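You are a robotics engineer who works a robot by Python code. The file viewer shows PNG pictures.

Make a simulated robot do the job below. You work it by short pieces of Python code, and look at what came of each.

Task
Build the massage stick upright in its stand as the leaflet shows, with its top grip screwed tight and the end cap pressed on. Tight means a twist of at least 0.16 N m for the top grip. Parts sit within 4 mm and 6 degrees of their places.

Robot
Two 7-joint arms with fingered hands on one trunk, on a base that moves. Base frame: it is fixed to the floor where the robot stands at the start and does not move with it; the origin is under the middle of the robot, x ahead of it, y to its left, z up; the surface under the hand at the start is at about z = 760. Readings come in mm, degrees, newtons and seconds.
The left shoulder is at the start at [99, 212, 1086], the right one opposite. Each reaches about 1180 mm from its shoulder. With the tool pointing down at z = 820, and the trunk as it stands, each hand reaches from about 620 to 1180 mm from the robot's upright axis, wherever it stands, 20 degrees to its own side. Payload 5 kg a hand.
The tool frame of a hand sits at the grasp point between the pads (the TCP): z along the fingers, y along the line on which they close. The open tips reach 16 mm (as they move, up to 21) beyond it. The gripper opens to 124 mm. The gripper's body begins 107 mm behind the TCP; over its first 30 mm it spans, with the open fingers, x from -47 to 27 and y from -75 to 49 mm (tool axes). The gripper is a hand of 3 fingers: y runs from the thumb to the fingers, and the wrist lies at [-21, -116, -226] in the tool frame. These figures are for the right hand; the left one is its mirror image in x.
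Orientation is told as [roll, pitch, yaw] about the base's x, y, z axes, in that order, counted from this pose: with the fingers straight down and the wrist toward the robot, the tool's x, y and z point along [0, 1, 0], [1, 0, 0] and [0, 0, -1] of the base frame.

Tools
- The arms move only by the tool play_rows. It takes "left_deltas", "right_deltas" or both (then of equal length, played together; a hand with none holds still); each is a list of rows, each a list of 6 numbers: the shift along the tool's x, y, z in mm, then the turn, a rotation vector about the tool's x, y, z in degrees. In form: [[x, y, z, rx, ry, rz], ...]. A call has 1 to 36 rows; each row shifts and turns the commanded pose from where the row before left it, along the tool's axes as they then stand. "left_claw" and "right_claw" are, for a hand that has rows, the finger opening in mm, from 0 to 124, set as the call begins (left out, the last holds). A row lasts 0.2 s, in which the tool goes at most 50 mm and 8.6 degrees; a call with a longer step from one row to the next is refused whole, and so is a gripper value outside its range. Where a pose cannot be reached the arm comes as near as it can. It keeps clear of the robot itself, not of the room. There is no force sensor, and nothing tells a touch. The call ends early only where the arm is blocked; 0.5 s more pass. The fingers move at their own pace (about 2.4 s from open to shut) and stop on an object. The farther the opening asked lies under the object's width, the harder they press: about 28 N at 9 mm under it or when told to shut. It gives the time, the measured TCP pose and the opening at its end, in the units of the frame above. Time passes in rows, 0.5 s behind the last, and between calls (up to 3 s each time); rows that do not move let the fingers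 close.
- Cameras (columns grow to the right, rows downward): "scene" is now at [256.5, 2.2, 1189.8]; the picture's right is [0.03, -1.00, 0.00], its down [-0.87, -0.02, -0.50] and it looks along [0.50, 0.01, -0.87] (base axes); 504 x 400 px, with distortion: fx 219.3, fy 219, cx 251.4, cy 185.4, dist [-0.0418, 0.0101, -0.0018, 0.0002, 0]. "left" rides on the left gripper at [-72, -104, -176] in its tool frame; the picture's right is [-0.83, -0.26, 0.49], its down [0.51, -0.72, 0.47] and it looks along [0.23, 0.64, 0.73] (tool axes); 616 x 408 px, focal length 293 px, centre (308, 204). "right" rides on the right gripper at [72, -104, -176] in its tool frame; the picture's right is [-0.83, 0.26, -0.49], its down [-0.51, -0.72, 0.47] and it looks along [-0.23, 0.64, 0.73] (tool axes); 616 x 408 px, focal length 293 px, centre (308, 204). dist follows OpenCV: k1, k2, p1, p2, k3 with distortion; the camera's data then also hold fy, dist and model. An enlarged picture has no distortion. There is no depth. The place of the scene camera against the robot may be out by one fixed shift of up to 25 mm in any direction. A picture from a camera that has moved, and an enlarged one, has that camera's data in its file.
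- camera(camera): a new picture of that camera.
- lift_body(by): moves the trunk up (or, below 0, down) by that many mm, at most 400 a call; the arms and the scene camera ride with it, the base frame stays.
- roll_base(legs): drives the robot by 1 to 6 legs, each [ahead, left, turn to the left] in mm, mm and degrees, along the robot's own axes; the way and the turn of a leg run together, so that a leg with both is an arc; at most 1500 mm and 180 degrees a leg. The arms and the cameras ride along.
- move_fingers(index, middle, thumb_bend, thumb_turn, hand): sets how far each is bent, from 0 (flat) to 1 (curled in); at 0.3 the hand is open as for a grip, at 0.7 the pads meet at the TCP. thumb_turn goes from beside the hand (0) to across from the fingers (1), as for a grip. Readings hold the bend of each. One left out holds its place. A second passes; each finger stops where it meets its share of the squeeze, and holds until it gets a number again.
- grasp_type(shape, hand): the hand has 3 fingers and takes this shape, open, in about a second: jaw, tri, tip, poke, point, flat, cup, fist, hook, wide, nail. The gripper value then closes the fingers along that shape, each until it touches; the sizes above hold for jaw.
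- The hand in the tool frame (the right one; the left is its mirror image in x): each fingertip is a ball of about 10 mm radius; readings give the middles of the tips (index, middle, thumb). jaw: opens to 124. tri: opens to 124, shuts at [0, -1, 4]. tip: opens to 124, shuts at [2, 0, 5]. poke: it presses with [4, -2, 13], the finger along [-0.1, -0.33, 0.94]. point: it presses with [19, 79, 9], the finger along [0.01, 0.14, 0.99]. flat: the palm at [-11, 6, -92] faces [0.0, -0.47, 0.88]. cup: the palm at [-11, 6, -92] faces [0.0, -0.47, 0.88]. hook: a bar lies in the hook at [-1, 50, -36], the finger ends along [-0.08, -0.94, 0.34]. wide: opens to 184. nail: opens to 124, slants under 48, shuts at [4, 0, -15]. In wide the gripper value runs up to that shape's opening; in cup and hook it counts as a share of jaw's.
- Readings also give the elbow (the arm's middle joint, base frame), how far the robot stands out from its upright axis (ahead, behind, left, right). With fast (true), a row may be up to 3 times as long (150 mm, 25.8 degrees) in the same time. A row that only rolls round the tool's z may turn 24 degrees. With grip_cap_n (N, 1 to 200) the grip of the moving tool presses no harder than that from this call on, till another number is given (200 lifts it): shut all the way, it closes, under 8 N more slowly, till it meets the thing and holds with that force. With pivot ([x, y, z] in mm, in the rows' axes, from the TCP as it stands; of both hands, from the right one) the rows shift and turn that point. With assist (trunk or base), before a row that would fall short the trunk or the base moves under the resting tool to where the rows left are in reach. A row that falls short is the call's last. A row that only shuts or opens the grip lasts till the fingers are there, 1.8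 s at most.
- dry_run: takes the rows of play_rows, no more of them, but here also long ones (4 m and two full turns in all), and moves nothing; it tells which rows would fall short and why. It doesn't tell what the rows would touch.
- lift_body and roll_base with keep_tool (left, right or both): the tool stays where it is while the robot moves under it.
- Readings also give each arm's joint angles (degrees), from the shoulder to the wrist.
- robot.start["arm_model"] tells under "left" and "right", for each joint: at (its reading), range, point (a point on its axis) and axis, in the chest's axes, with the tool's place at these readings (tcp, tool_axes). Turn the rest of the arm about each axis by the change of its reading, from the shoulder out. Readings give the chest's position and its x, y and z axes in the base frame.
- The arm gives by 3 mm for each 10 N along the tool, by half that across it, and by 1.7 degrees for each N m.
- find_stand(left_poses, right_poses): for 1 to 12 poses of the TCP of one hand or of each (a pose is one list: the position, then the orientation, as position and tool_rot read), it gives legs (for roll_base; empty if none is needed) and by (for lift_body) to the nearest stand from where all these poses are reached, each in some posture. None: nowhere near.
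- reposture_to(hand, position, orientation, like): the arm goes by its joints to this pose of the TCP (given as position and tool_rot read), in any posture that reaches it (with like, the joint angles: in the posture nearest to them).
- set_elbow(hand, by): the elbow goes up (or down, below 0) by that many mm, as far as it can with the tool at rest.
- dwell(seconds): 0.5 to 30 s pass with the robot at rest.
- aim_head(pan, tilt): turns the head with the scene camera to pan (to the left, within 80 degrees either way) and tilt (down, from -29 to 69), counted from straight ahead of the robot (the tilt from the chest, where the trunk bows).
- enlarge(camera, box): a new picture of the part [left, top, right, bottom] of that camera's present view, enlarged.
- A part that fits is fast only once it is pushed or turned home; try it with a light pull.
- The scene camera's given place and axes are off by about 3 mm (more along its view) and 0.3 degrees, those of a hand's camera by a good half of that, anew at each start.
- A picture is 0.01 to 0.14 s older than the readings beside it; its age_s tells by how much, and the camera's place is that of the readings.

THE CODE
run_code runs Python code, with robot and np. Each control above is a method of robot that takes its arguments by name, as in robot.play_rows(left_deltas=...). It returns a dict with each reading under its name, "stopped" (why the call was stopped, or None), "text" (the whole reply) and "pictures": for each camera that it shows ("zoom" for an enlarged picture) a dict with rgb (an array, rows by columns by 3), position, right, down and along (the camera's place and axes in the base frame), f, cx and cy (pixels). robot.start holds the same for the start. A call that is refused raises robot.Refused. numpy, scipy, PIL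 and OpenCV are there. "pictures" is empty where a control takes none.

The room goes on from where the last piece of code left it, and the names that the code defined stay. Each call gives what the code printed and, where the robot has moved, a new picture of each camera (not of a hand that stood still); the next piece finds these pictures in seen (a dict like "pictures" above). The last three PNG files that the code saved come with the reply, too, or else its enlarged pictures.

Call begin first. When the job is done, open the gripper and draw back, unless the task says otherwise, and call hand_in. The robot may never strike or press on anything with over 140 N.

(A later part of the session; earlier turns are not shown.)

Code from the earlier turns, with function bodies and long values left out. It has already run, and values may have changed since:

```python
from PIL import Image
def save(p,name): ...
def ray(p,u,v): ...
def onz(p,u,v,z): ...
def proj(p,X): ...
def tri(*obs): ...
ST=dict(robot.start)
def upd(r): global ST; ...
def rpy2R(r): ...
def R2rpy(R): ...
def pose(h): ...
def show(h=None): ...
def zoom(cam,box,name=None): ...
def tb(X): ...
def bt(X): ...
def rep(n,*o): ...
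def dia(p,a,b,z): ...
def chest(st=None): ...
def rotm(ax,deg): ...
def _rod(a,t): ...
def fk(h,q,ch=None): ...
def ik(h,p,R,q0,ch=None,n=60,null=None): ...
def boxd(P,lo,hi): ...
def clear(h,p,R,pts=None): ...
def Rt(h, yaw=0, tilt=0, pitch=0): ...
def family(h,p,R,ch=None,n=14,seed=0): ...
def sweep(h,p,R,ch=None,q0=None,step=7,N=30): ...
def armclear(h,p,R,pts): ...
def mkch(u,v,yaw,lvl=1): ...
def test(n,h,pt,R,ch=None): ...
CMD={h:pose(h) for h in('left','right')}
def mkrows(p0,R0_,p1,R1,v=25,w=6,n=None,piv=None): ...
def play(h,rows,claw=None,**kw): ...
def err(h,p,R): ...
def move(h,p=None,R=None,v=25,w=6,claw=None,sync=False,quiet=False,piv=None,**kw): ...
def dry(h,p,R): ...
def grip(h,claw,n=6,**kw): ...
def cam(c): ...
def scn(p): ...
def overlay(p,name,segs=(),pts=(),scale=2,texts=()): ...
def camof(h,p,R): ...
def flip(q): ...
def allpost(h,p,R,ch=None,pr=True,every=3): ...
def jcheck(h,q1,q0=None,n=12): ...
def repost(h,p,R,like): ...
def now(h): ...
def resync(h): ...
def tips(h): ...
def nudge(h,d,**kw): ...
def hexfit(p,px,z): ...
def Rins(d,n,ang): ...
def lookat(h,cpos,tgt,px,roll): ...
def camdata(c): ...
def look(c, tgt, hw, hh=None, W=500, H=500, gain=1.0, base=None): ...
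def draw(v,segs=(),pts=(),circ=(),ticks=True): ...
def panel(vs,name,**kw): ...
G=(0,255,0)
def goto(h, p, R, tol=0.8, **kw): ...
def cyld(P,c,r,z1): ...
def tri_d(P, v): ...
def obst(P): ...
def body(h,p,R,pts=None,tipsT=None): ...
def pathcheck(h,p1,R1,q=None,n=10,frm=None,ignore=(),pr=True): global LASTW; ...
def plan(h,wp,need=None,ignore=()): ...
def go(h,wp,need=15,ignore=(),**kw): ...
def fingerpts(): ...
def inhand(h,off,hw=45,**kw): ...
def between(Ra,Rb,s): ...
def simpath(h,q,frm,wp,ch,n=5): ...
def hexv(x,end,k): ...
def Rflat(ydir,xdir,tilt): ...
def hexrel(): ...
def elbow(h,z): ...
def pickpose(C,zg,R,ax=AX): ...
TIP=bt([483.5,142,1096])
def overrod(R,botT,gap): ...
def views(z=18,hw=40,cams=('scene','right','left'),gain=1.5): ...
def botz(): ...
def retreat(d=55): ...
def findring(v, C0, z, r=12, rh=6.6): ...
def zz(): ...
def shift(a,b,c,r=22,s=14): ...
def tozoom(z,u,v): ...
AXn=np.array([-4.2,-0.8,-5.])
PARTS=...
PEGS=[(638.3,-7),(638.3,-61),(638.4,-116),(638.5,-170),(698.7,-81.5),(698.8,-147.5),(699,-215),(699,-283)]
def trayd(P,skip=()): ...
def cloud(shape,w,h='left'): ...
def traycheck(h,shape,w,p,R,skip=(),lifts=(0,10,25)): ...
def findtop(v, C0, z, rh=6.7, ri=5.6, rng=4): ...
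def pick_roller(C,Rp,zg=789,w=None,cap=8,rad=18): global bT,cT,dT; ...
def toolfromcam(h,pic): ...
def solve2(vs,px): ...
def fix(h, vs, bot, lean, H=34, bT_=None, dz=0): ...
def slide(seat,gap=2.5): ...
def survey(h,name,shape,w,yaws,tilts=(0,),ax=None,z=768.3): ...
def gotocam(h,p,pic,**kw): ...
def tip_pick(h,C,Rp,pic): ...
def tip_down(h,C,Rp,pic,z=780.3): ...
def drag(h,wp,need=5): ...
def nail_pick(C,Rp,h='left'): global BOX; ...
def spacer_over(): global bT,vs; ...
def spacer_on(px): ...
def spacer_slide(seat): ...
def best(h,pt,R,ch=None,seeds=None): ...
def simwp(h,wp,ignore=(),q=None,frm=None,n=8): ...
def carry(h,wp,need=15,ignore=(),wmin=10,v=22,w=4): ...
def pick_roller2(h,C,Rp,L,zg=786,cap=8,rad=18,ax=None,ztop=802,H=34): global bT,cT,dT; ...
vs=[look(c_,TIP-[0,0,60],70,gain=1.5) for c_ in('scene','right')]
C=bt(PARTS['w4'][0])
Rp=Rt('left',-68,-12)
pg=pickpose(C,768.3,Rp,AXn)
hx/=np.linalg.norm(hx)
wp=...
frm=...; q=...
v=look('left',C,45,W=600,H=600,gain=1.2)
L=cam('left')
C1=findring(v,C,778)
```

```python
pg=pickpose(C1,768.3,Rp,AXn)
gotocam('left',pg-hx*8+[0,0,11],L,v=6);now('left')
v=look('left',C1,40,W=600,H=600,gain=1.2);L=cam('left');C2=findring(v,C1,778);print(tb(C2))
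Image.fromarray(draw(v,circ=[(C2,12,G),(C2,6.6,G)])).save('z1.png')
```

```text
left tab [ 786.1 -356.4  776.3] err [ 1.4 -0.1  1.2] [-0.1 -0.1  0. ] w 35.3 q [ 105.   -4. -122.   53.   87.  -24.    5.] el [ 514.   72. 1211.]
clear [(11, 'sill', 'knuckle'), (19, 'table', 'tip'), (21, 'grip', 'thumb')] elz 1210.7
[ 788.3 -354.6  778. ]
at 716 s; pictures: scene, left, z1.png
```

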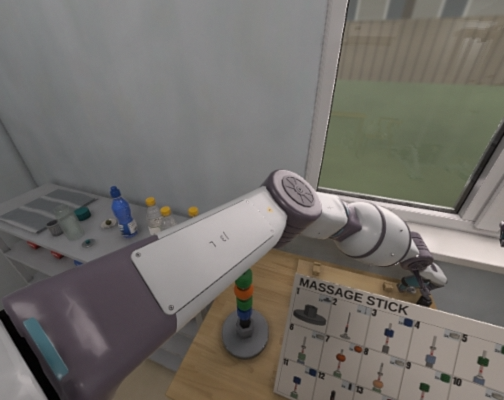

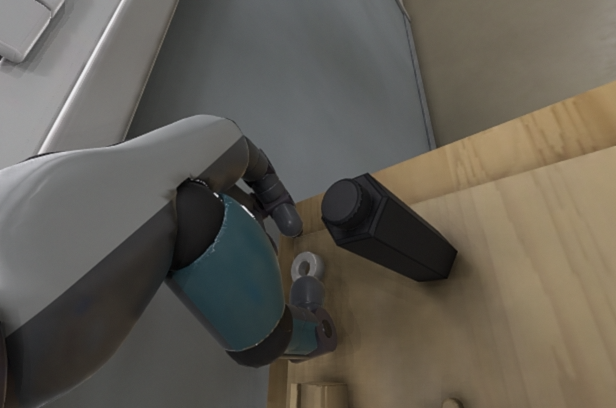

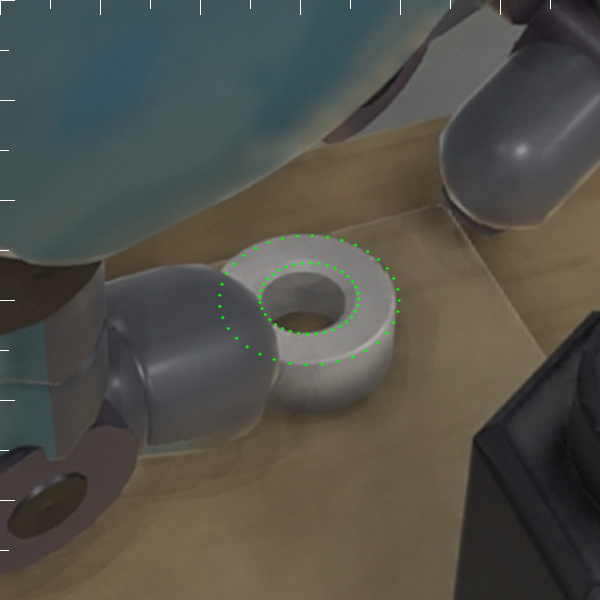

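```python
C2=onz(v,305,299,778);print(tb(C2))
pg=pickpose(C2,768.0,Rp,AXn)+hx*1.0
gotocam('left',pg+[0,0,4],L,v=5,quiet=True);L=cam('left')
gotocam('left',pg,L,v=3);print(tips('left')-tb(C2));now('left')
BOX=[255,195,355,315]
z0,g0=zz()
grip('left',0,n=4,grip_cap_n=5);grip('left',None,n=2)
z1,g1=zz()
move('left',CMD['left'][0]+[0,0,5],v=3,quiet=True);move('left',CMD['left'][0]-hx*9+[0,0,7],v=5,quiet=True);z2,g2_=zz()
upd(robot.dwell(seconds=5));z3,g3=zz();print(ST['left_width'],ST['left_fingertips']);now('left')
Image.fromarray(np.hstack([z['rgb'][:,120:480] for z in(z0,z1,z2,z3)])).save('z1.png')
```

```text
[ 788.2 -354.   778. ]
left tab [ 794.5 -352.6  768. ] err [ 0.7 -0.7  4.7] [-0.1 -0.3 -0.5] w 35.6 q [ 100.   -2. -111.   50.   80.  -28.   -1.] el [ 505.   85. 1169.]
[[ 10.1 -27.2   4.1]
 [  5.7   6.3  48.1]
 [-10.1  24.7   6.6]]
clear [(11, 'table', 'tip'), (12, 'sill', 'hand'), (28, 'rod', 'fore')] elz 1168.7
left width 18.3 [0.73, 0.99, 0.5, 1.0] [[-6.0, 18.2, -15.4], [13.7, -4.0, -68.4], [-3.1, -20.6, -16.8]]
left width 18.4 [0.73, 0.99, 0.5, 1.0] [[-6.0, 18.2, -15.4], [13.7, -4.0, -68.4], [-3.1, -20.6, -16.8]]
16.7 [[-4.9, 17.8, -13.5], [13.4, -3.1, -65.7], [-3.6, -21.2, -16.7]]
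clear [(11, 'sill', 'knuckle'), (18, 'table', 'tip'), (20, 'rod', 'fore')] elz 1169.2
at 727 s; pictures: scene, left, z1.png
```

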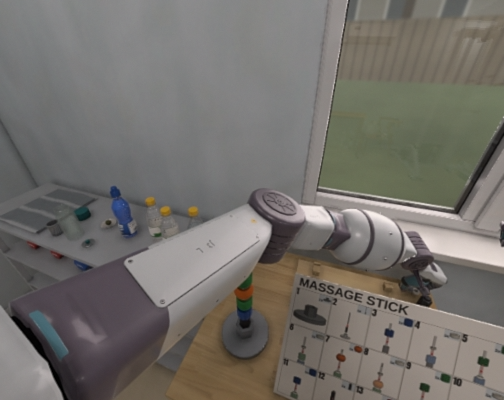

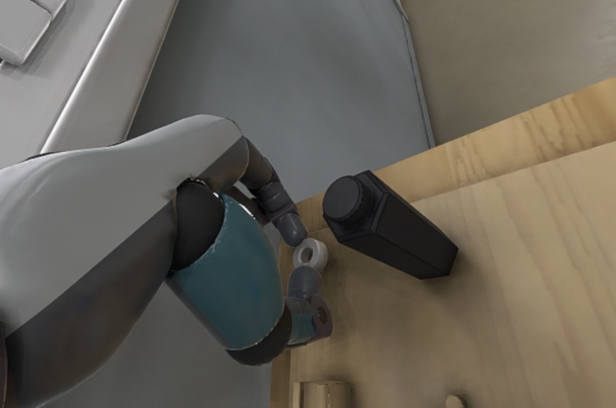

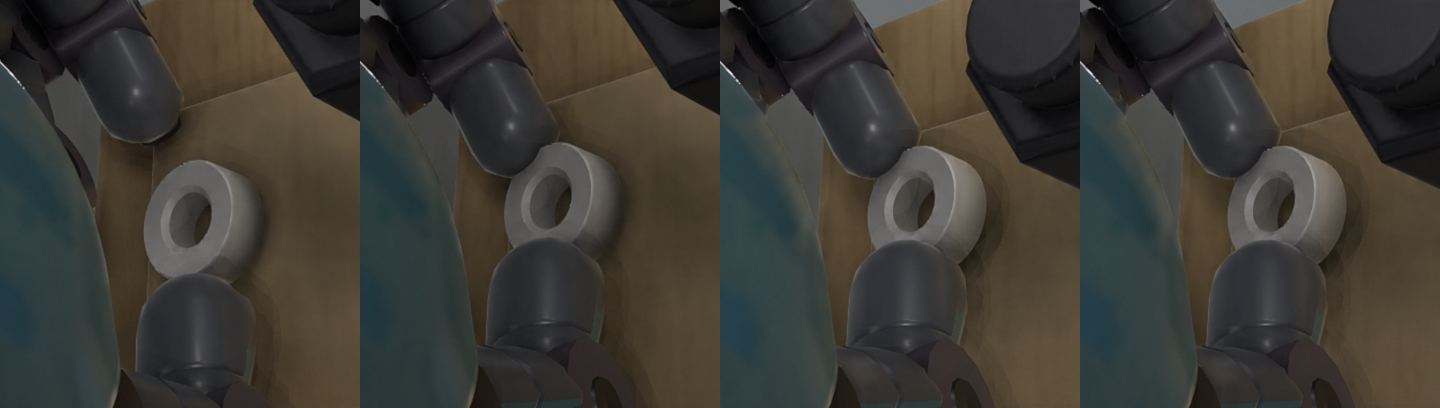

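```python
PARTS.pop('w4')
p0=CMD['left'][0]
wp=[(p0-hx*13+[0,0,18],Rp),(p0-hx*16+[0,0,60],Rp),(bt([755,-280,860]),Rp)]
print(simwp('left',wp))
for w_ in wp:
    carry('left',[w_],need=9,wmin=13,v=22);now('left')
```

```text
(True, 31, (10, 'sill', 'fing'), [[101, 0, -108, 57, 73, -32, 7, 1179], [104, 2, -107, 61, 73, -35, 9, 1206], [108, 13, -108, 77, 67, -35, 16, 1236]])
0 (12, 'sill', 'knuckle') q [ 101    0 -108   57   72  -32    7] elz 1178.4 w 16.7
clear [(16, 'sill', 'knuckle'), (17, 'grip', 'thumb'), (30, 'rod', 'fore')] elz 1178.4
0 (11, 'sill', 'fing') q [ 104    2 -107   61   73  -34    8] elz 1208.7 w 16.7
clear [(10, 'sill', 'fing'), (31, 'grip', 'tip'), (54, 'rod', 'fore')] elz 1208.7
0 (10, 'sill', 'fing') q [ 107   13 -108   76   67  -36   15] elz 1233.7 w 16.7
clear [(19, 'sill', 'fing'), (44, 'leaf', 'cam'), (48, 'grip', 'tip')] elz 1233.7
at 730 s; pictures: scene, left
```

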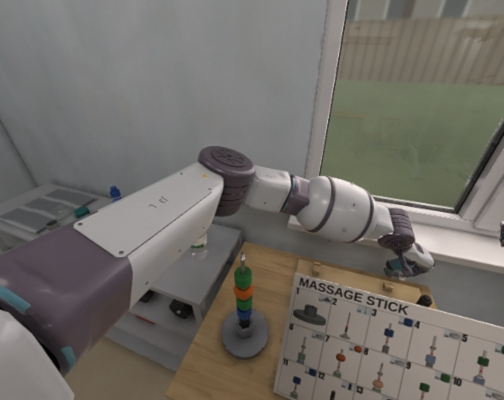

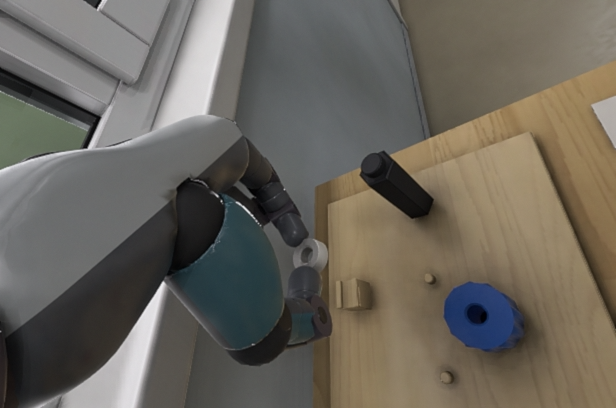

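```python
bT=AXn+[-1,0,0];Rr_=Rt('left',-75,-12)
wp=[(bt([725,-150,890]),Rp),(bt([690,20,960]),Rr_),(bt([620,130,1115]),Rr_),(overrod(Rr_,bT,15),Rr_)]
print(simwp('left',wp,[('rod','tip')]))
carry('left',wp,need=12,ignore=[('rod','tip')],wmin=13,v=24)
vs=views(12,30);panel(vs,'z1.png',segs=[(TIP-[0,0,50],TIP+[0,0,80],G)])
```

```text
(True, 34, (23, 'leaf', 'cam'), [[111, 29, -109, 95, 63, -36, 18, 1265], [120, 50, -112, 109, 81, -34, -7, 1317], [134, 69, -108, 122, 97, -49, -18, 1353], [136, 80, -108, 140, 90, -52, -8, 1327]])
0 (23, 'leaf', 'cam') q [ 112   29 -110   95   63  -36   18] elz 1266.4 w 16.7
1 (27, 'leaf', 'cam') q [ 120   50 -113  109   82  -34   -8] elz 1317.0 w 14.9
2 (45, 'rod', 'cam') q [ 134   68 -108  121   98  -49  -19] elz 1355.4 w 0.1
Traceback (most recent call last):
  File "code177", line 5, in <module>
    carry('left',wp,need=12,ignore=[('rod','tip')],wmin=13,v=24)
    ~~~~~^^^^^^^^^^^^^^^^^^^^^^^^^^^^^^^^^^^^^^^^^^^^^^^^^^^^^^^
  File "code145", line 7, in carry
    if ST[h+'_width']<wmin: raise RuntimeError('lost it')
                            ^^^^^^^^^^^^^^^^^^^^^^^^^^^^^
RuntimeError: lost it
at 737 s; pictures: scene, left
```

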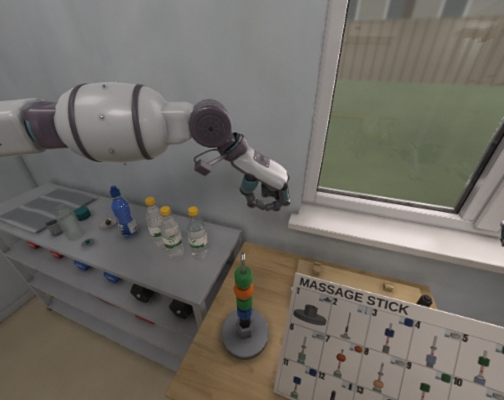

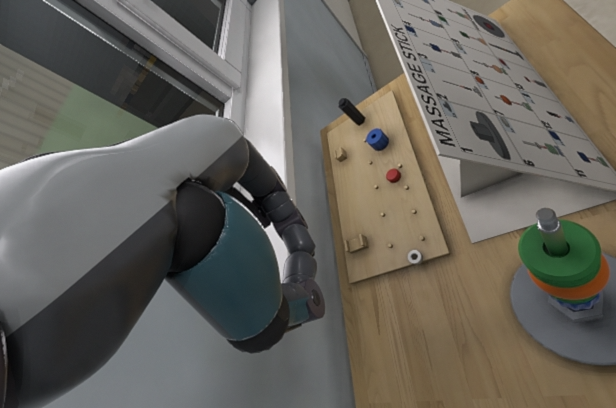

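```python
L=cam('left');C=onz(L,414,256,778);print(tb(C))
v=look('left',C,45,W=600,H=600,gain=1.2);C1=findring(v,C,778);print(tb(C1))
v2=look('left',bt([700,-170,770]),230,W=600,H=600,gain=1.2)
Image.fromarray(np.hstack([draw(v,circ=[(C1,12,G),(C1,6.6,G)]),draw(v2,circ=[(bt(c),r,G) for c,r in PARTS.values()])])).save('z1.png')
```

```text
[659.4  27.2 778. ]
[659.   27.7 778. ]
at 737 s; pictures: z1.png
```

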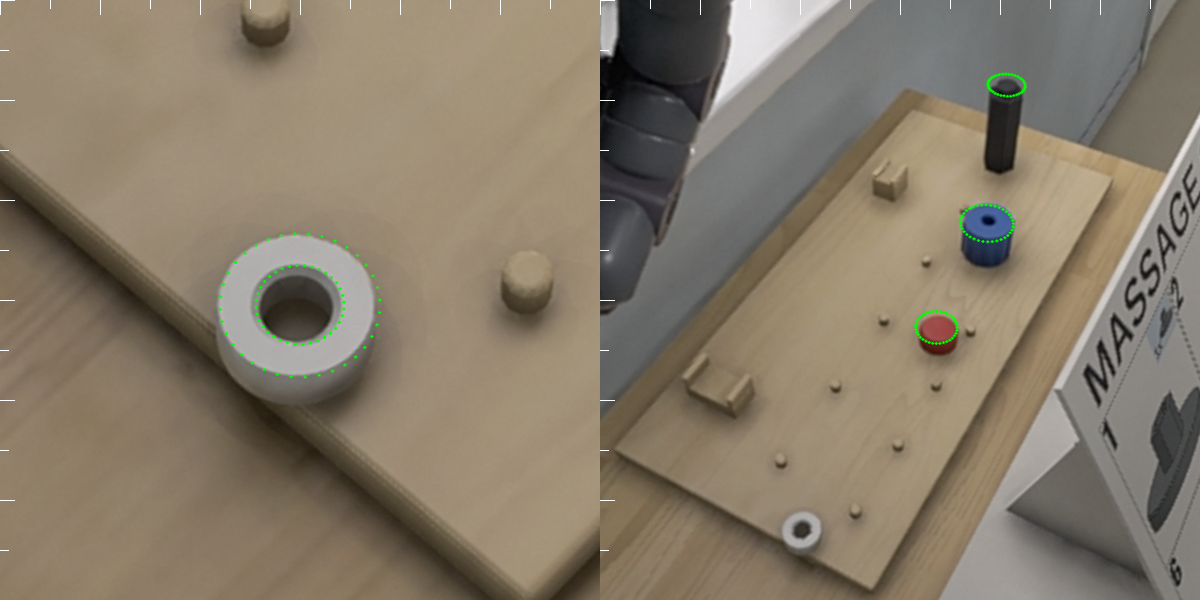

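```python
PARTS['w4']=((659,27.5,778),12);print(PEGS)
C=bt(PARTS['w4'][0])
for yaw in range(-100,-30,10):
    R=Rt('left',yaw,0);p=pickpose(C,768.3,R,AXn);t=[a for a in traycheck('left','nail',35,p,R,['w4','tray']) if a[1]!='tray'][:1];c=[c for c in clear('left',p,R) if c[1]!='table'][:2]
    print(yaw,t,c,best('left',tb(p),R)[1:])
```

```text
[(638.3, -7), (638.3, -61), (638.4, -116), (638.5, -170), (698.7, -81.5), (698.8, -147.5), (699, -215), (699, -283)]
-100 [(1.1, 'peg')] [(71, 'sill', 'wrist'), (73, 'stack', 'cam')] ((71, 1296), [118.0, 33.0, -138.0, 87.0, 157.0, -29.0, -91.0], (938, 1296))
-90 [(6.4, 'peg')] [(50, 'stack', 'cam'), (67, 'rod', 'cam')] ((73, 1312), [120.0, 33.0, -142.0, 91.0, 162.0, -20.0, -87.0], (949, 1312))
-80 [(12.7, 'peg')] [(32, 'stack', 'cam'), (49, 'rod', 'cam')] ((75, 1317), [121.0, 34.0, -143.0, 94.0, 156.0, -11.0, -74.0], (946, 1317))
-70 [(17.6, 'peg')] [(21, 'stack', 'cam'), (38, 'rod', 'cam')] ((67, 1326), [122.0, 34.0, -145.0, 98.0, 127.0, -3.0, -36.0], (977, 1326))
-60 [(21.9, 'peg')] [(23, 'stack', 'cam'), (40, 'rod', 'cam')] ((55, 1325), [122.0, 35.0, -145.0, 101.0, 30.0, -8.0, 68.0], (995, 1325))
-50 [(26.5, 'peg')] [(20, 'leaf', 'cam'), (35, 'stack', 'cam')] ((40, 1322), [122.0, 35.0, -144.0, 103.0, 20.0, -16.0, 85.0], (1039, 1322))
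-40 [(31.1, 'peg')] [(3, 'leaf', 'cam'), (30, 'stack', 'wrist')] ((25, 1331), [123.0, 34.0, -146.0, 106.0, 16.0, -24.0, 100.0], (1260, 1331))
at 737 s; pictures: none, as the robot has not moved
```

```python
grip('left',35,n=4,grip_cap_n=5)
Rp=Rt('left',-84,0)
wp=[(bt([665,60,980]),Rp),(pickpose(C,768.3+50,Rp,AXn),Rp)]
print(simwp('left',wp))
elbow('left',1300)
print(simwp('left',wp))
carry('left',wp,need=15,wmin=0);now('left')
v=look('left',C,45,W=600,H=600,gain=1.2);L=cam('left');C1=findring(v,C,778);print(tb(C1))
Image.fromarray(draw(v,circ=[(C1,12,G),(C1,6.6,G)])).save('z1.png')
```

```text
left width 35.2 [0.7, 0.93, 0.5, 1.0] [[-3.9, 26.8, -15.1], [13.3, -3.8, -57.6], [-3.7, -27.7, -16.9]]
(True, 32, (39, 'stack', 'cam'), [[119, 54, -109, 104, 113, -44, -37, 1311], [107, 47, -112, 97, 108, -32, -41, 1236]])
elbow [ 326.5  603.3 1299.2] [116.  69. -87. 121.  94. -56. -18.]
(True, 41, (39, 'stack', 'cam'), [[106, 55, -90, 104, 104, -53, -34, 1248], [95, 49, -95, 97, 98, -41, -37, 1176]])
0 (84, 'rod', 'cam') q [104  55 -89 104 103 -53 -33] elz 1243.0 w 35.2
1 (39, 'bottles', 'fore') q [ 93  49 -94  97  96 -41 -37] elz 1175.0 w 35.2
clear [(36, 'stack', 'cam'), (41, 'bottles', 'fore'), (53, 'rod', 'cam')] elz 1175.0
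[661.8  24.3 778. ]
at 744 s; pictures: scene, left, z1.png
```

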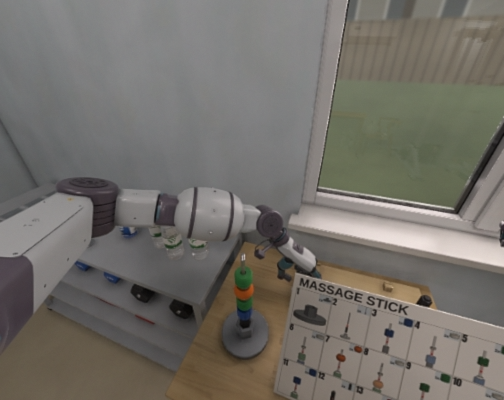

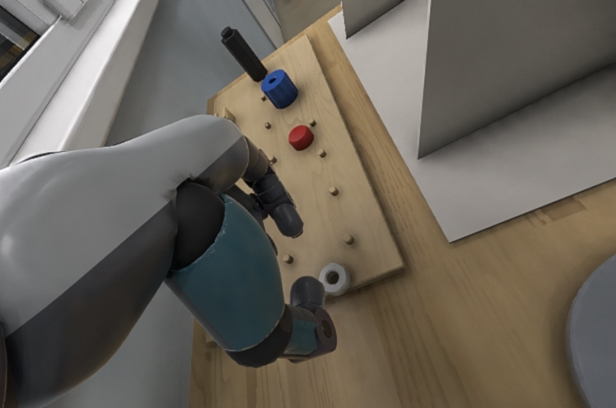

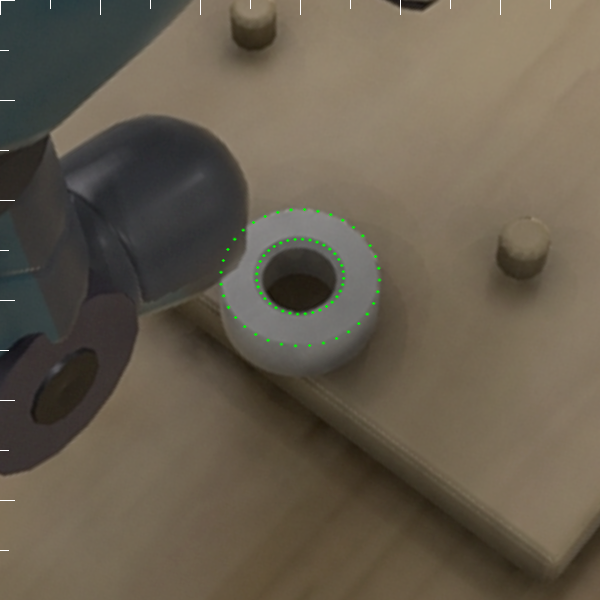

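```python
elbow('left',1260);now('left')
nail_pick(C1,Rp)
```

```text
elbow [ 458.8  467.9 1256.6] [ 110.   46. -118.   97.  112.  -29.  -43.]
clear [(38, 'stack', 'cam'), (55, 'rod', 'cam'), (58, 'table', 'tip')] elz 1256.6
[662.1  25.1 778. ]
left tab [666.1  25.9 764.4] err [ 2.4 -0.9  3.3] [-0.1 -0.1  0. ] w 35.3 q [ 105.   43. -117.   92.  114.  -27.  -47.] el [ 465.  451. 1224.]
[[  2.4 -24.9   1.9]
 [ 16.7   6.1  44. ]
 [ -2.6  28.    3.2]]
clear [(9, 'table', 'tip'), (39, 'bottles', 'fore'), (41, 'stack', 'cam')] elz 1224.4
left width 19.4 [0.73, 0.99, 0.5, 1.0] [[-4.5, 18.0, -14.8], [12.0, -5.2, -67.4], [-3.1, -21.2, -17.2]]
left width 19.3 [0.73, 0.99, 0.5, 1.0] [[-4.5, 18.0, -14.8], [13.0, -4.1, -67.9], [-3.1, -21.2, -17.2]]
17.9 [[-4.9, 16.8, -14.8], [12.1, -4.2, -68.1], [-3.1, -21.2, -17.2]]
at 756 s; pictures: scene, left, z1.png
```

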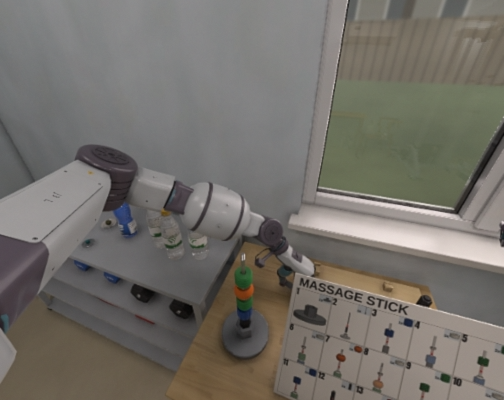

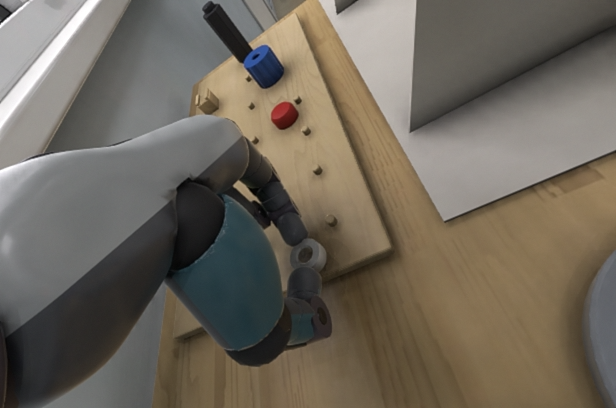

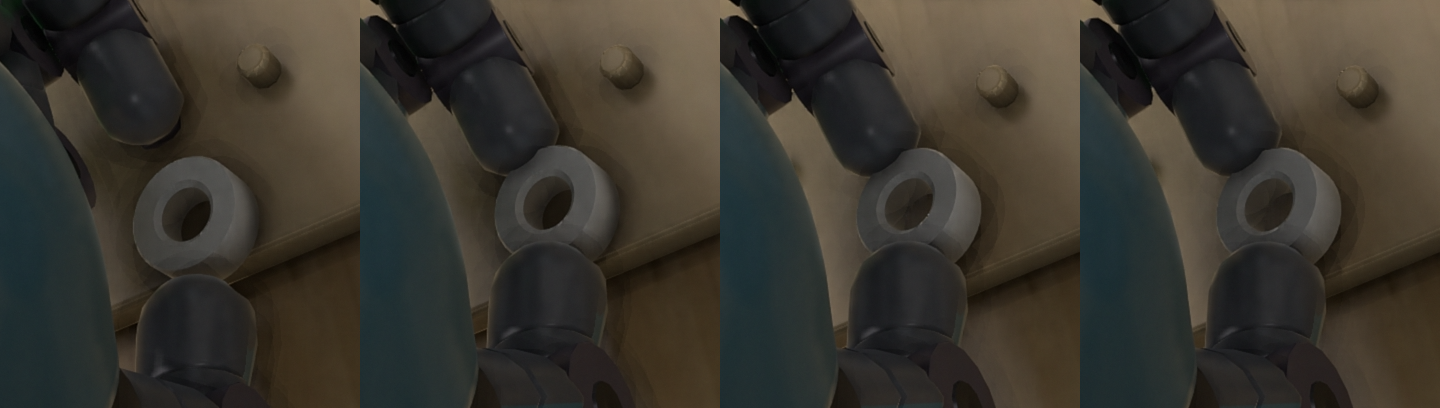

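```python
za,ga=zz()
for d in([10,-25,6],[0,25,10],[0,-25,-10],[-10,25,0]):
    nudge('left',d,v=20,quiet=True)
upd(robot.dwell(seconds=4));zb,gb=zz();print(ST['left_width'],shift(ga,gb,(315,205),r=26))
Image.fromarray(np.hstack([z['rgb'][:,120:480] for z in(za,zb)])).save('z1.png')
```

```text
17.4 [ 2.4 -0.6]
at 763 s; pictures: scene, left, z1.png
```

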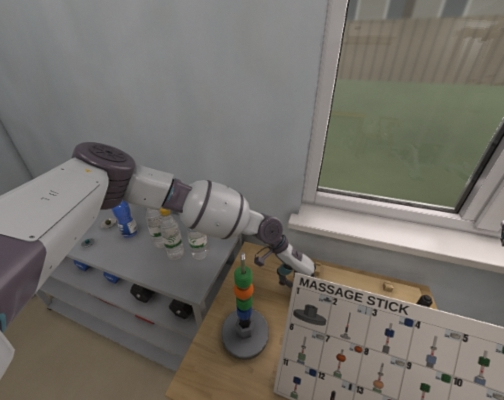

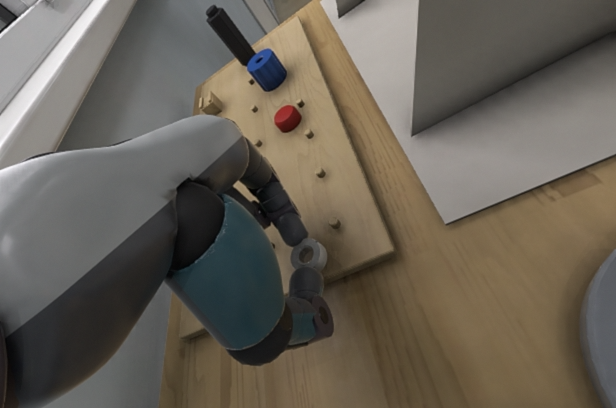

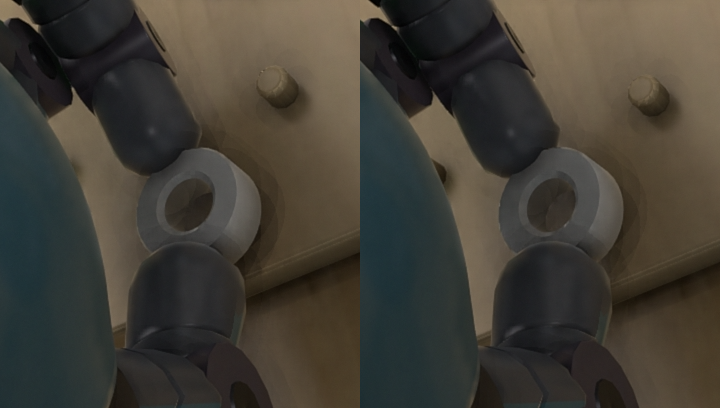

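```python
hx=Rp[:,0]*[1,1,0];hx/=np.linalg.norm(hx)
nudge('left',[0,-10,0],v=8,quiet=True)
nudge('left',[0,0,-19.5],v=4);print(tips('left'))
z0,g0=zz()
grip('left',30,n=3)
z1,g1=zz()
move('left',CMD['left'][0]-hx*1.3,v=2,quiet=True)
z2,g2_=zz()
Image.fromarray(np.hstack([z['rgb'][:,120:480] for z in(z0,z1,z2)])).save('z1.png')
```

```text
left tab [667.   15.6 763.7] err [ 3.4 -1.1  2.1] [ 0.1 -0.3  0.1] w 17.7 q [ 106.   42. -118.   92.  113.  -26.  -46.] el [ 470.  444. 1227.]
[[663.9  -1.7 778.5]
 [678.3  21.  831.9]
 [662.7  36.4 779.7]]
left width 29.9 [0.72, 0.96, 0.5, 1.0] [[-4.5, 23.3, -15.9], [12.3, -3.7, -63.2], [-2.9, -24.1, -17.4]]
at 768 s; pictures: scene, left, z1.png
```

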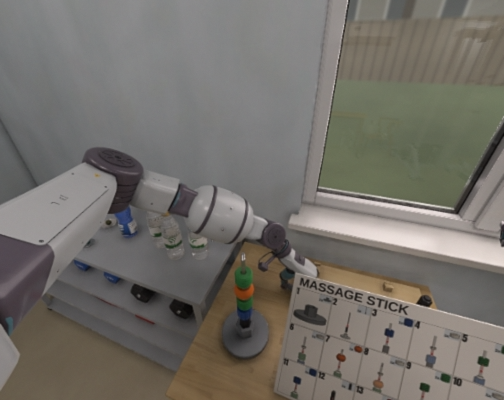

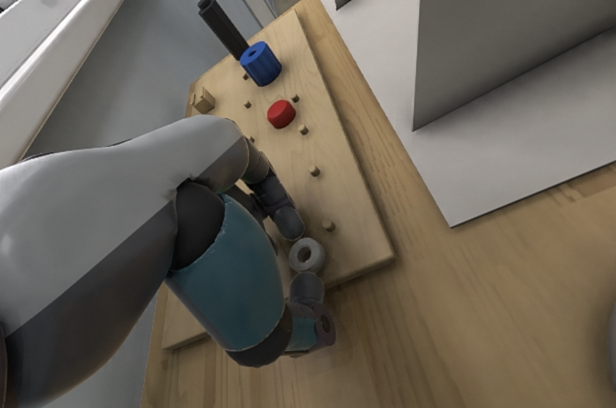

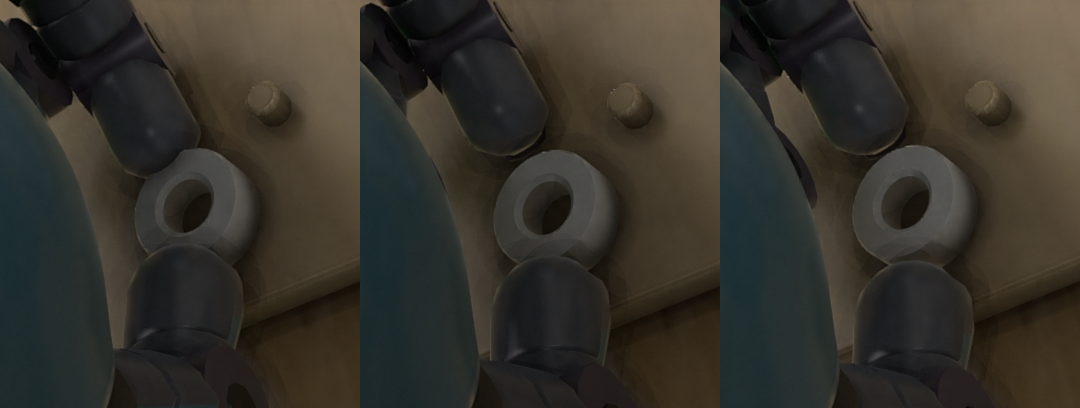

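```python
move('left',CMD['left'][0]-hx*0.7+[0,0,0.3],v=2,quiet=True)
z0,g0=zz()
grip('left',0,n=4,grip_cap_n=5);grip('left',None,n=2);z1,g1=zz()
nudge('left',[0,0,16],v=5,quiet=True);za,ga=zz()
for d in([10,-25,6],[0,25,10],[0,-25,-10],[-10,25,0]):
    nudge('left',d,v=20,quiet=True)
upd(robot.dwell(seconds=6));zb,gb=zz();print(ST['left_width'],shift(ga,gb,(315,205),r=26))
Image.fromarray(np.hstack([z['rgb'][:,120:480] for z in(z0,z1,za,zb)])).save('z1.png')
```

```text
left width 20.6 [0.73, 0.99, 0.5, 1.0] [[-4.4, 18.2, -16.2], [12.3, -4.8, -68.1], [-3.6, -21.5, -16.7]]
left width 20.6 [0.73, 1.0, 0.5, 1.0] [[-4.4, 18.2, -16.2], [12.0, -4.0, -68.5], [-3.6, -21.5, -16.7]]
18.1 [ 6.4 -1.6]
at 781 s; pictures: scene, left, z1.png
```

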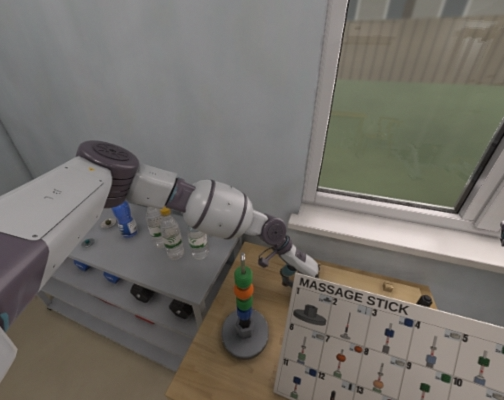

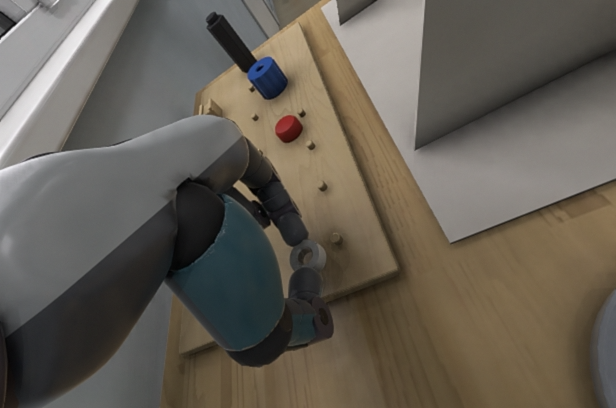

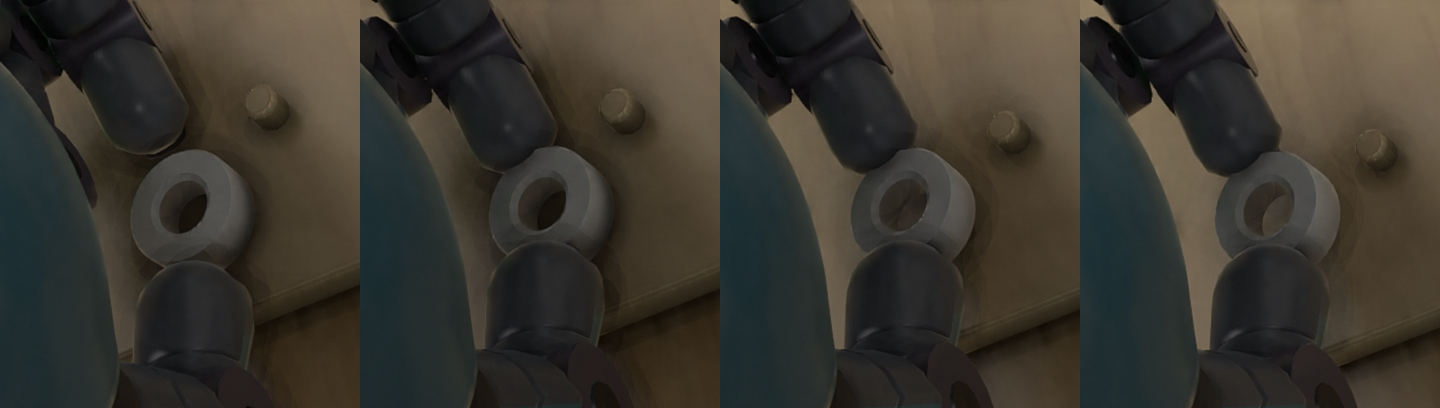

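```python
za,ga=zz()
for d in([10,-25,6],[-10,25,10]):
    nudge('left',d,v=20,quiet=True)
upd(robot.dwell(seconds=5));zb,gb=zz();s=shift(ga,gb,(315,205),r=26);print(ST['left_width'],s)
if np.abs(s).max()<2.5:
    PARTS.pop('w4');bT=AXn.copy();Rr_=Rt('left',-75,0)
    wp=[(bt([660,50,900]),Rp),(bt([610,130,1115]),Rr_),(overrod(Rr_,bT,15),Rr_)]
    carry('left',wp,need=12,ignore=[('rod','tip')],wmin=13,v=22)
    vs=views(12,30);panel(vs,'z1.png',segs=[(TIP-[0,0,50],TIP+[0,0,80],G)])
else: Image.fromarray(np.hstack([z['rgb'][:,120:480] for z in(za,zb)])).save('z1.png')
```

```text
18.1 [ 0.9 -2.7]
at 788 s; pictures: scene, left, z1.png
```

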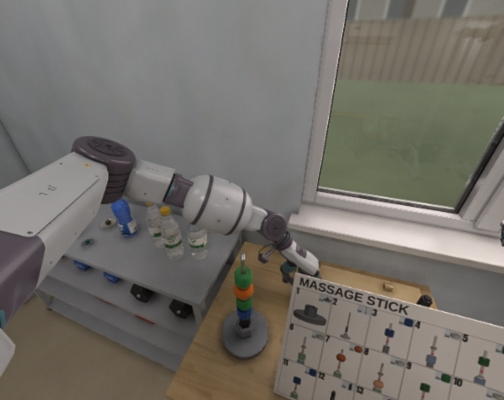

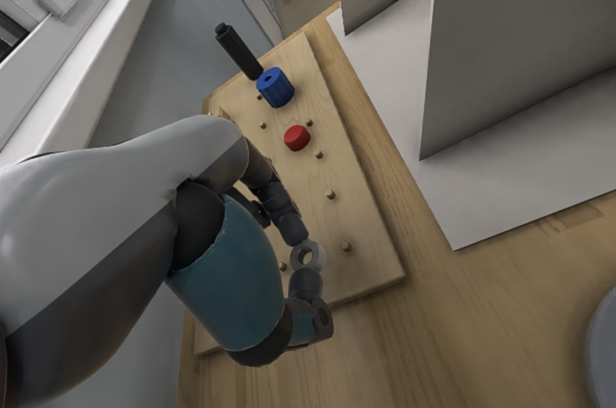

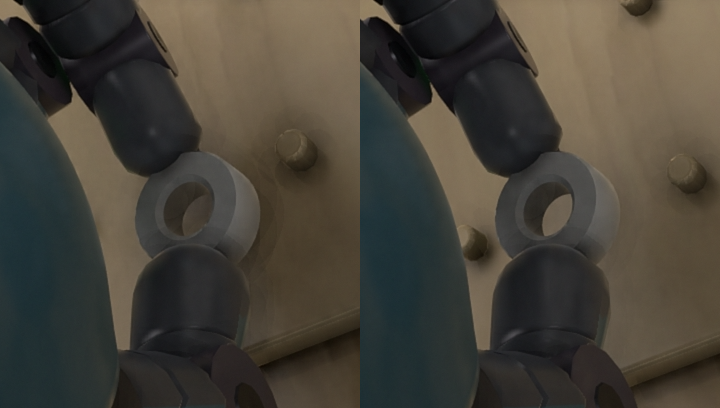

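```python
PARTS.pop('w4');bT=AXn.copy();Rr_=Rt('left',-75,0)
wp=[(bt([660,50,900]),Rp),(bt([610,130,1115]),Rr_),(overrod(Rr_,bT,15),Rr_)]
carry('left',wp,need=12,ignore=[('rod','tip')],wmin=13,v=22)
vs=views(12,30);panel(vs,'z1.png',segs=[(TIP-[0,0,50],TIP+[0,0,80],G)])
```

```text
0 (36, 'stack', 'cam') q [ 118   50 -118  102  114  -34  -41] elz 1304.4 w 18.1
1 (49, 'rod', 'cam') q [ 141   66 -117  116  114  -50  -24] elz 1378.2 w 18.1
2 (75, 'stack', 'tip') q [ 143   77 -117  134  105  -51  -14] elz 1344.8 w 18.1
at 796 s; pictures: scene, left, z1.png
```

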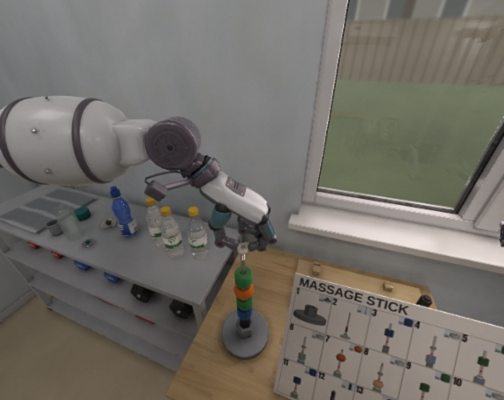

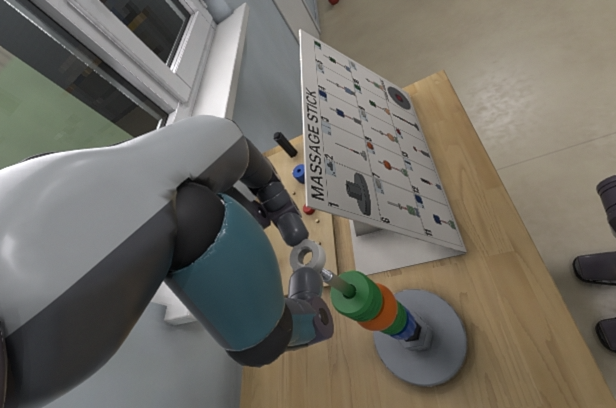

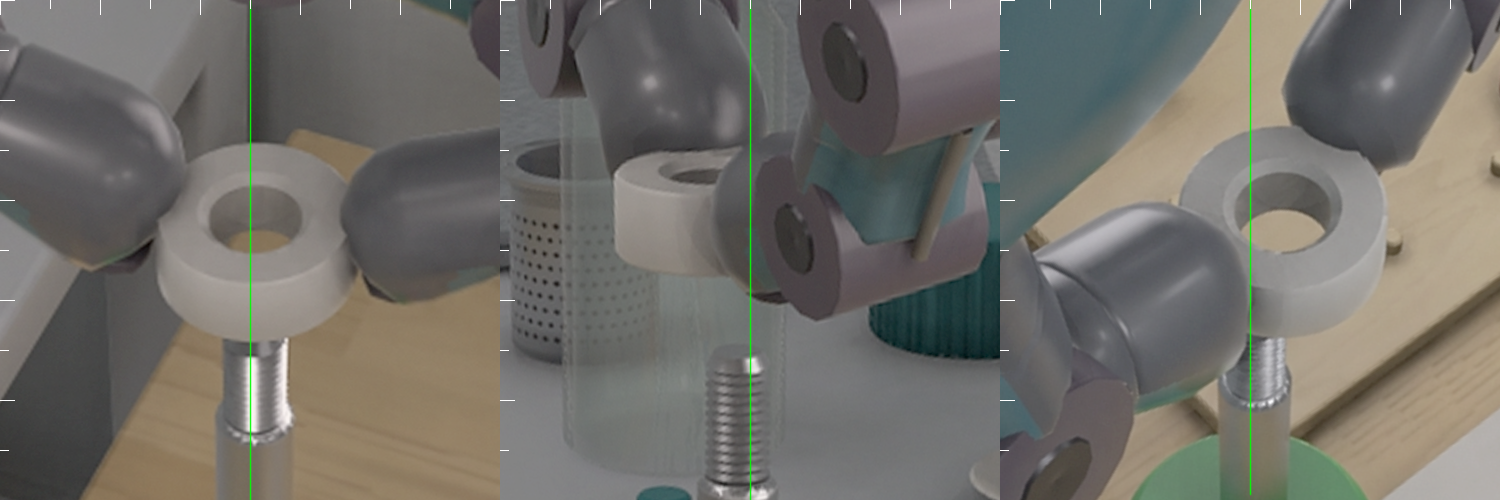

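```python
d=solve2(vs[:2],[1,-24]);print(tb(-d))
move('left',CMD['left'][0]-d-[0,0,5],v=6,quiet=True)
vs=views(8,30);panel(vs,'z1.png',segs=[(TIP-[0,0,50],TIP+[0,0,80],G)])
```

```text
[3.1 1.4 0. ]
at 796 s; pictures: scene, left, z1.png
```

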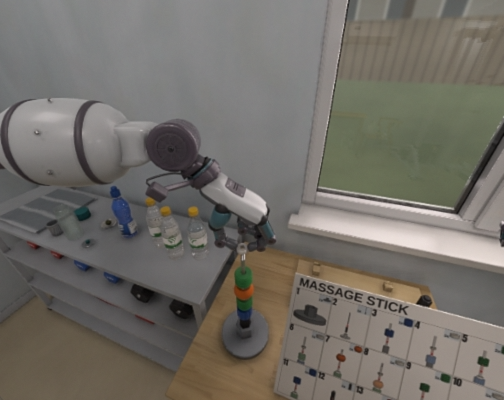

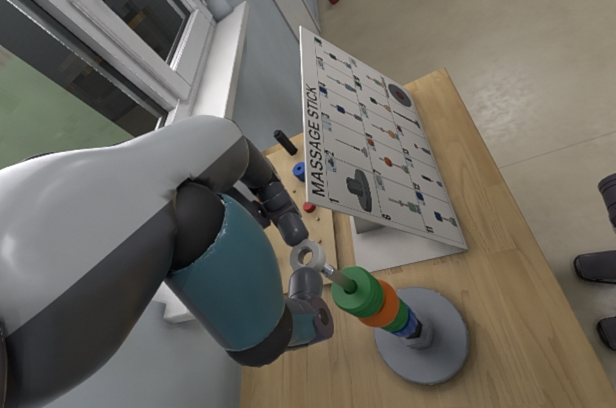

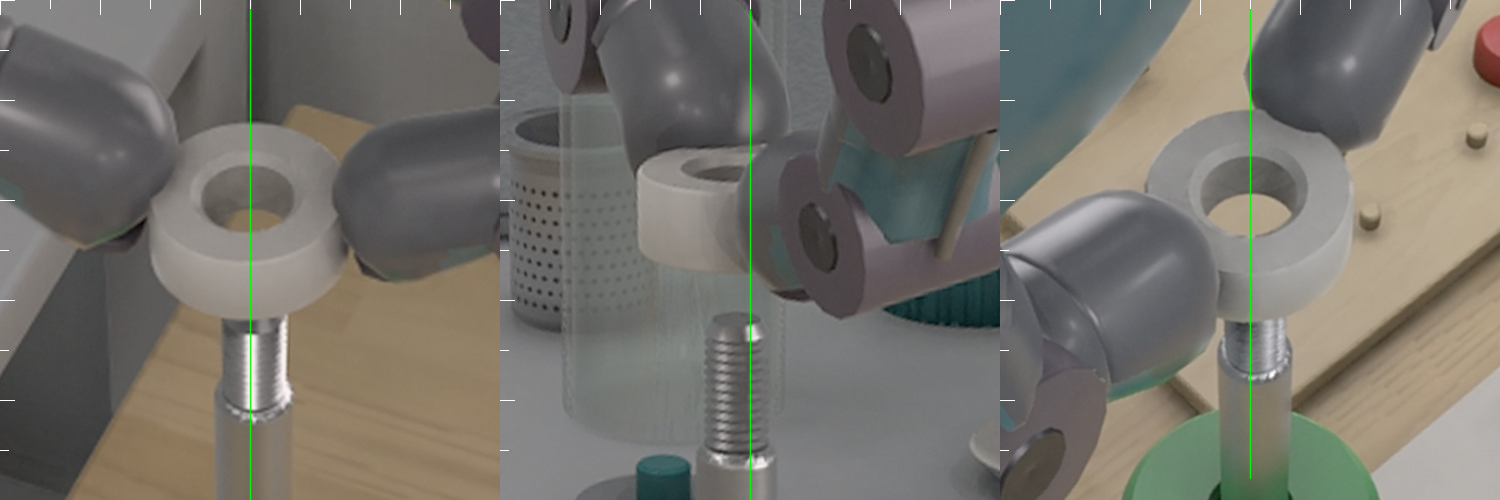

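```python
d=solve2(vs[:2],[-5,0])
move('left',CMD['left'][0]-d-[0,0,3],v=4,quiet=True)
nudge('left',[0,0,-37],v=4);print(ST['left_width'])
v_=views(-20,35,cams=('scene','right'));Image.fromarray(np.hstack([draw(v) for v in v_])).save('z1.png')
```

```text
left tab [ 491.4  142.7 1058.8] err [ 0.7 -0.2 -2.2] [-0.1 -0.   0.2] w 18.1 q [ 139.   77. -120.  134.  100.  -47.  -15.] el [ 260.  638. 1336.]
18.1
at 799 s; pictures: scene, left, z1.png
```

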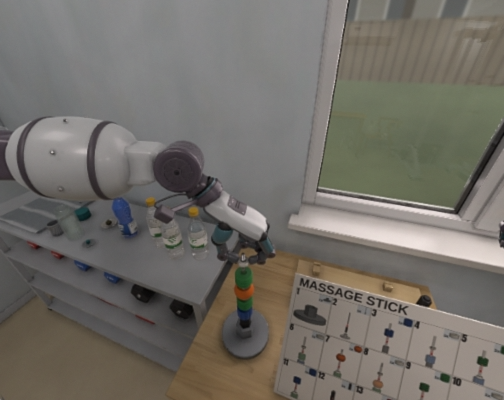

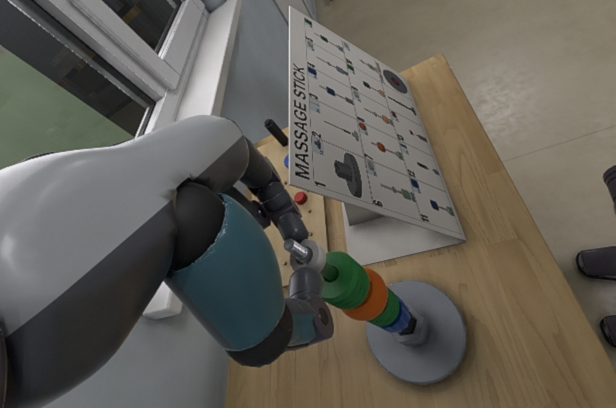

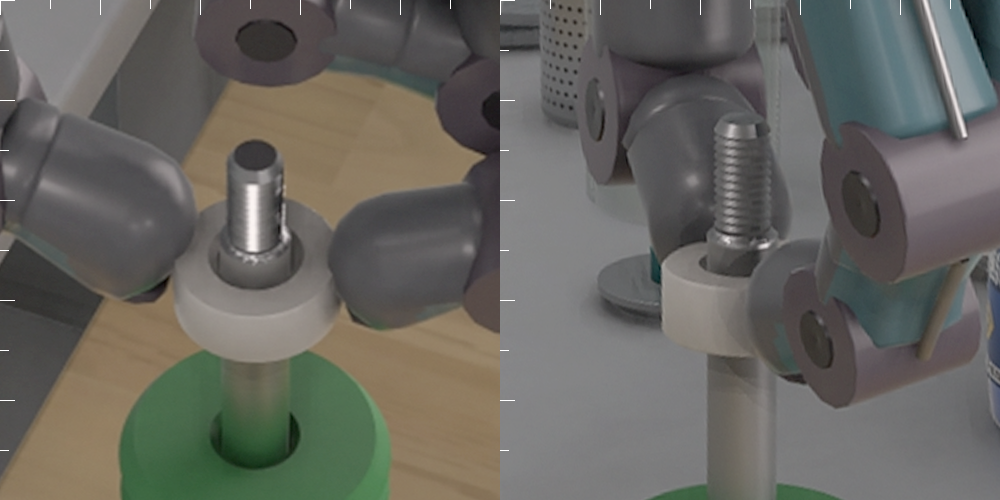

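```python
nudge('left',[-1,0,0],quiet=True)
im=spacer_slide(1035);Image.fromarray(im).save('z1.png');now('left')
```

```text
path (80, 'leaf', 'fing', 0.8)  q [ 132.   75. -119.  121.  134.  -52.  -21.] el [ 277.  630. 1325.]
path (80, 'leaf', 'fing', 0.1)  q [ 135.   77. -120.  125.  125.  -48.  -14.] el [ 261.  639. 1326.]
path (66, 'leaf', 'fing', 1.0)  q [ 132.   76. -121.  124.  124.  -46.  -15.] el [ 265.  637. 1321.]
left tab [ 484.2  140.  1033.4] err [ 0.4 -1.  -2.1] [ 0.2 -0.2 -0.1] w 17.3 q [ 133.   77. -120.  125.  123.  -46.  -14.] el [ 267.  638. 1316.]
17.3
clear [(1, 'rod', 'tip'), (3, 'stack', 'tip'), (64, 'leaf', 'fing')] elz 1315.7
at 804 s; pictures: scene, left, z1.png
```

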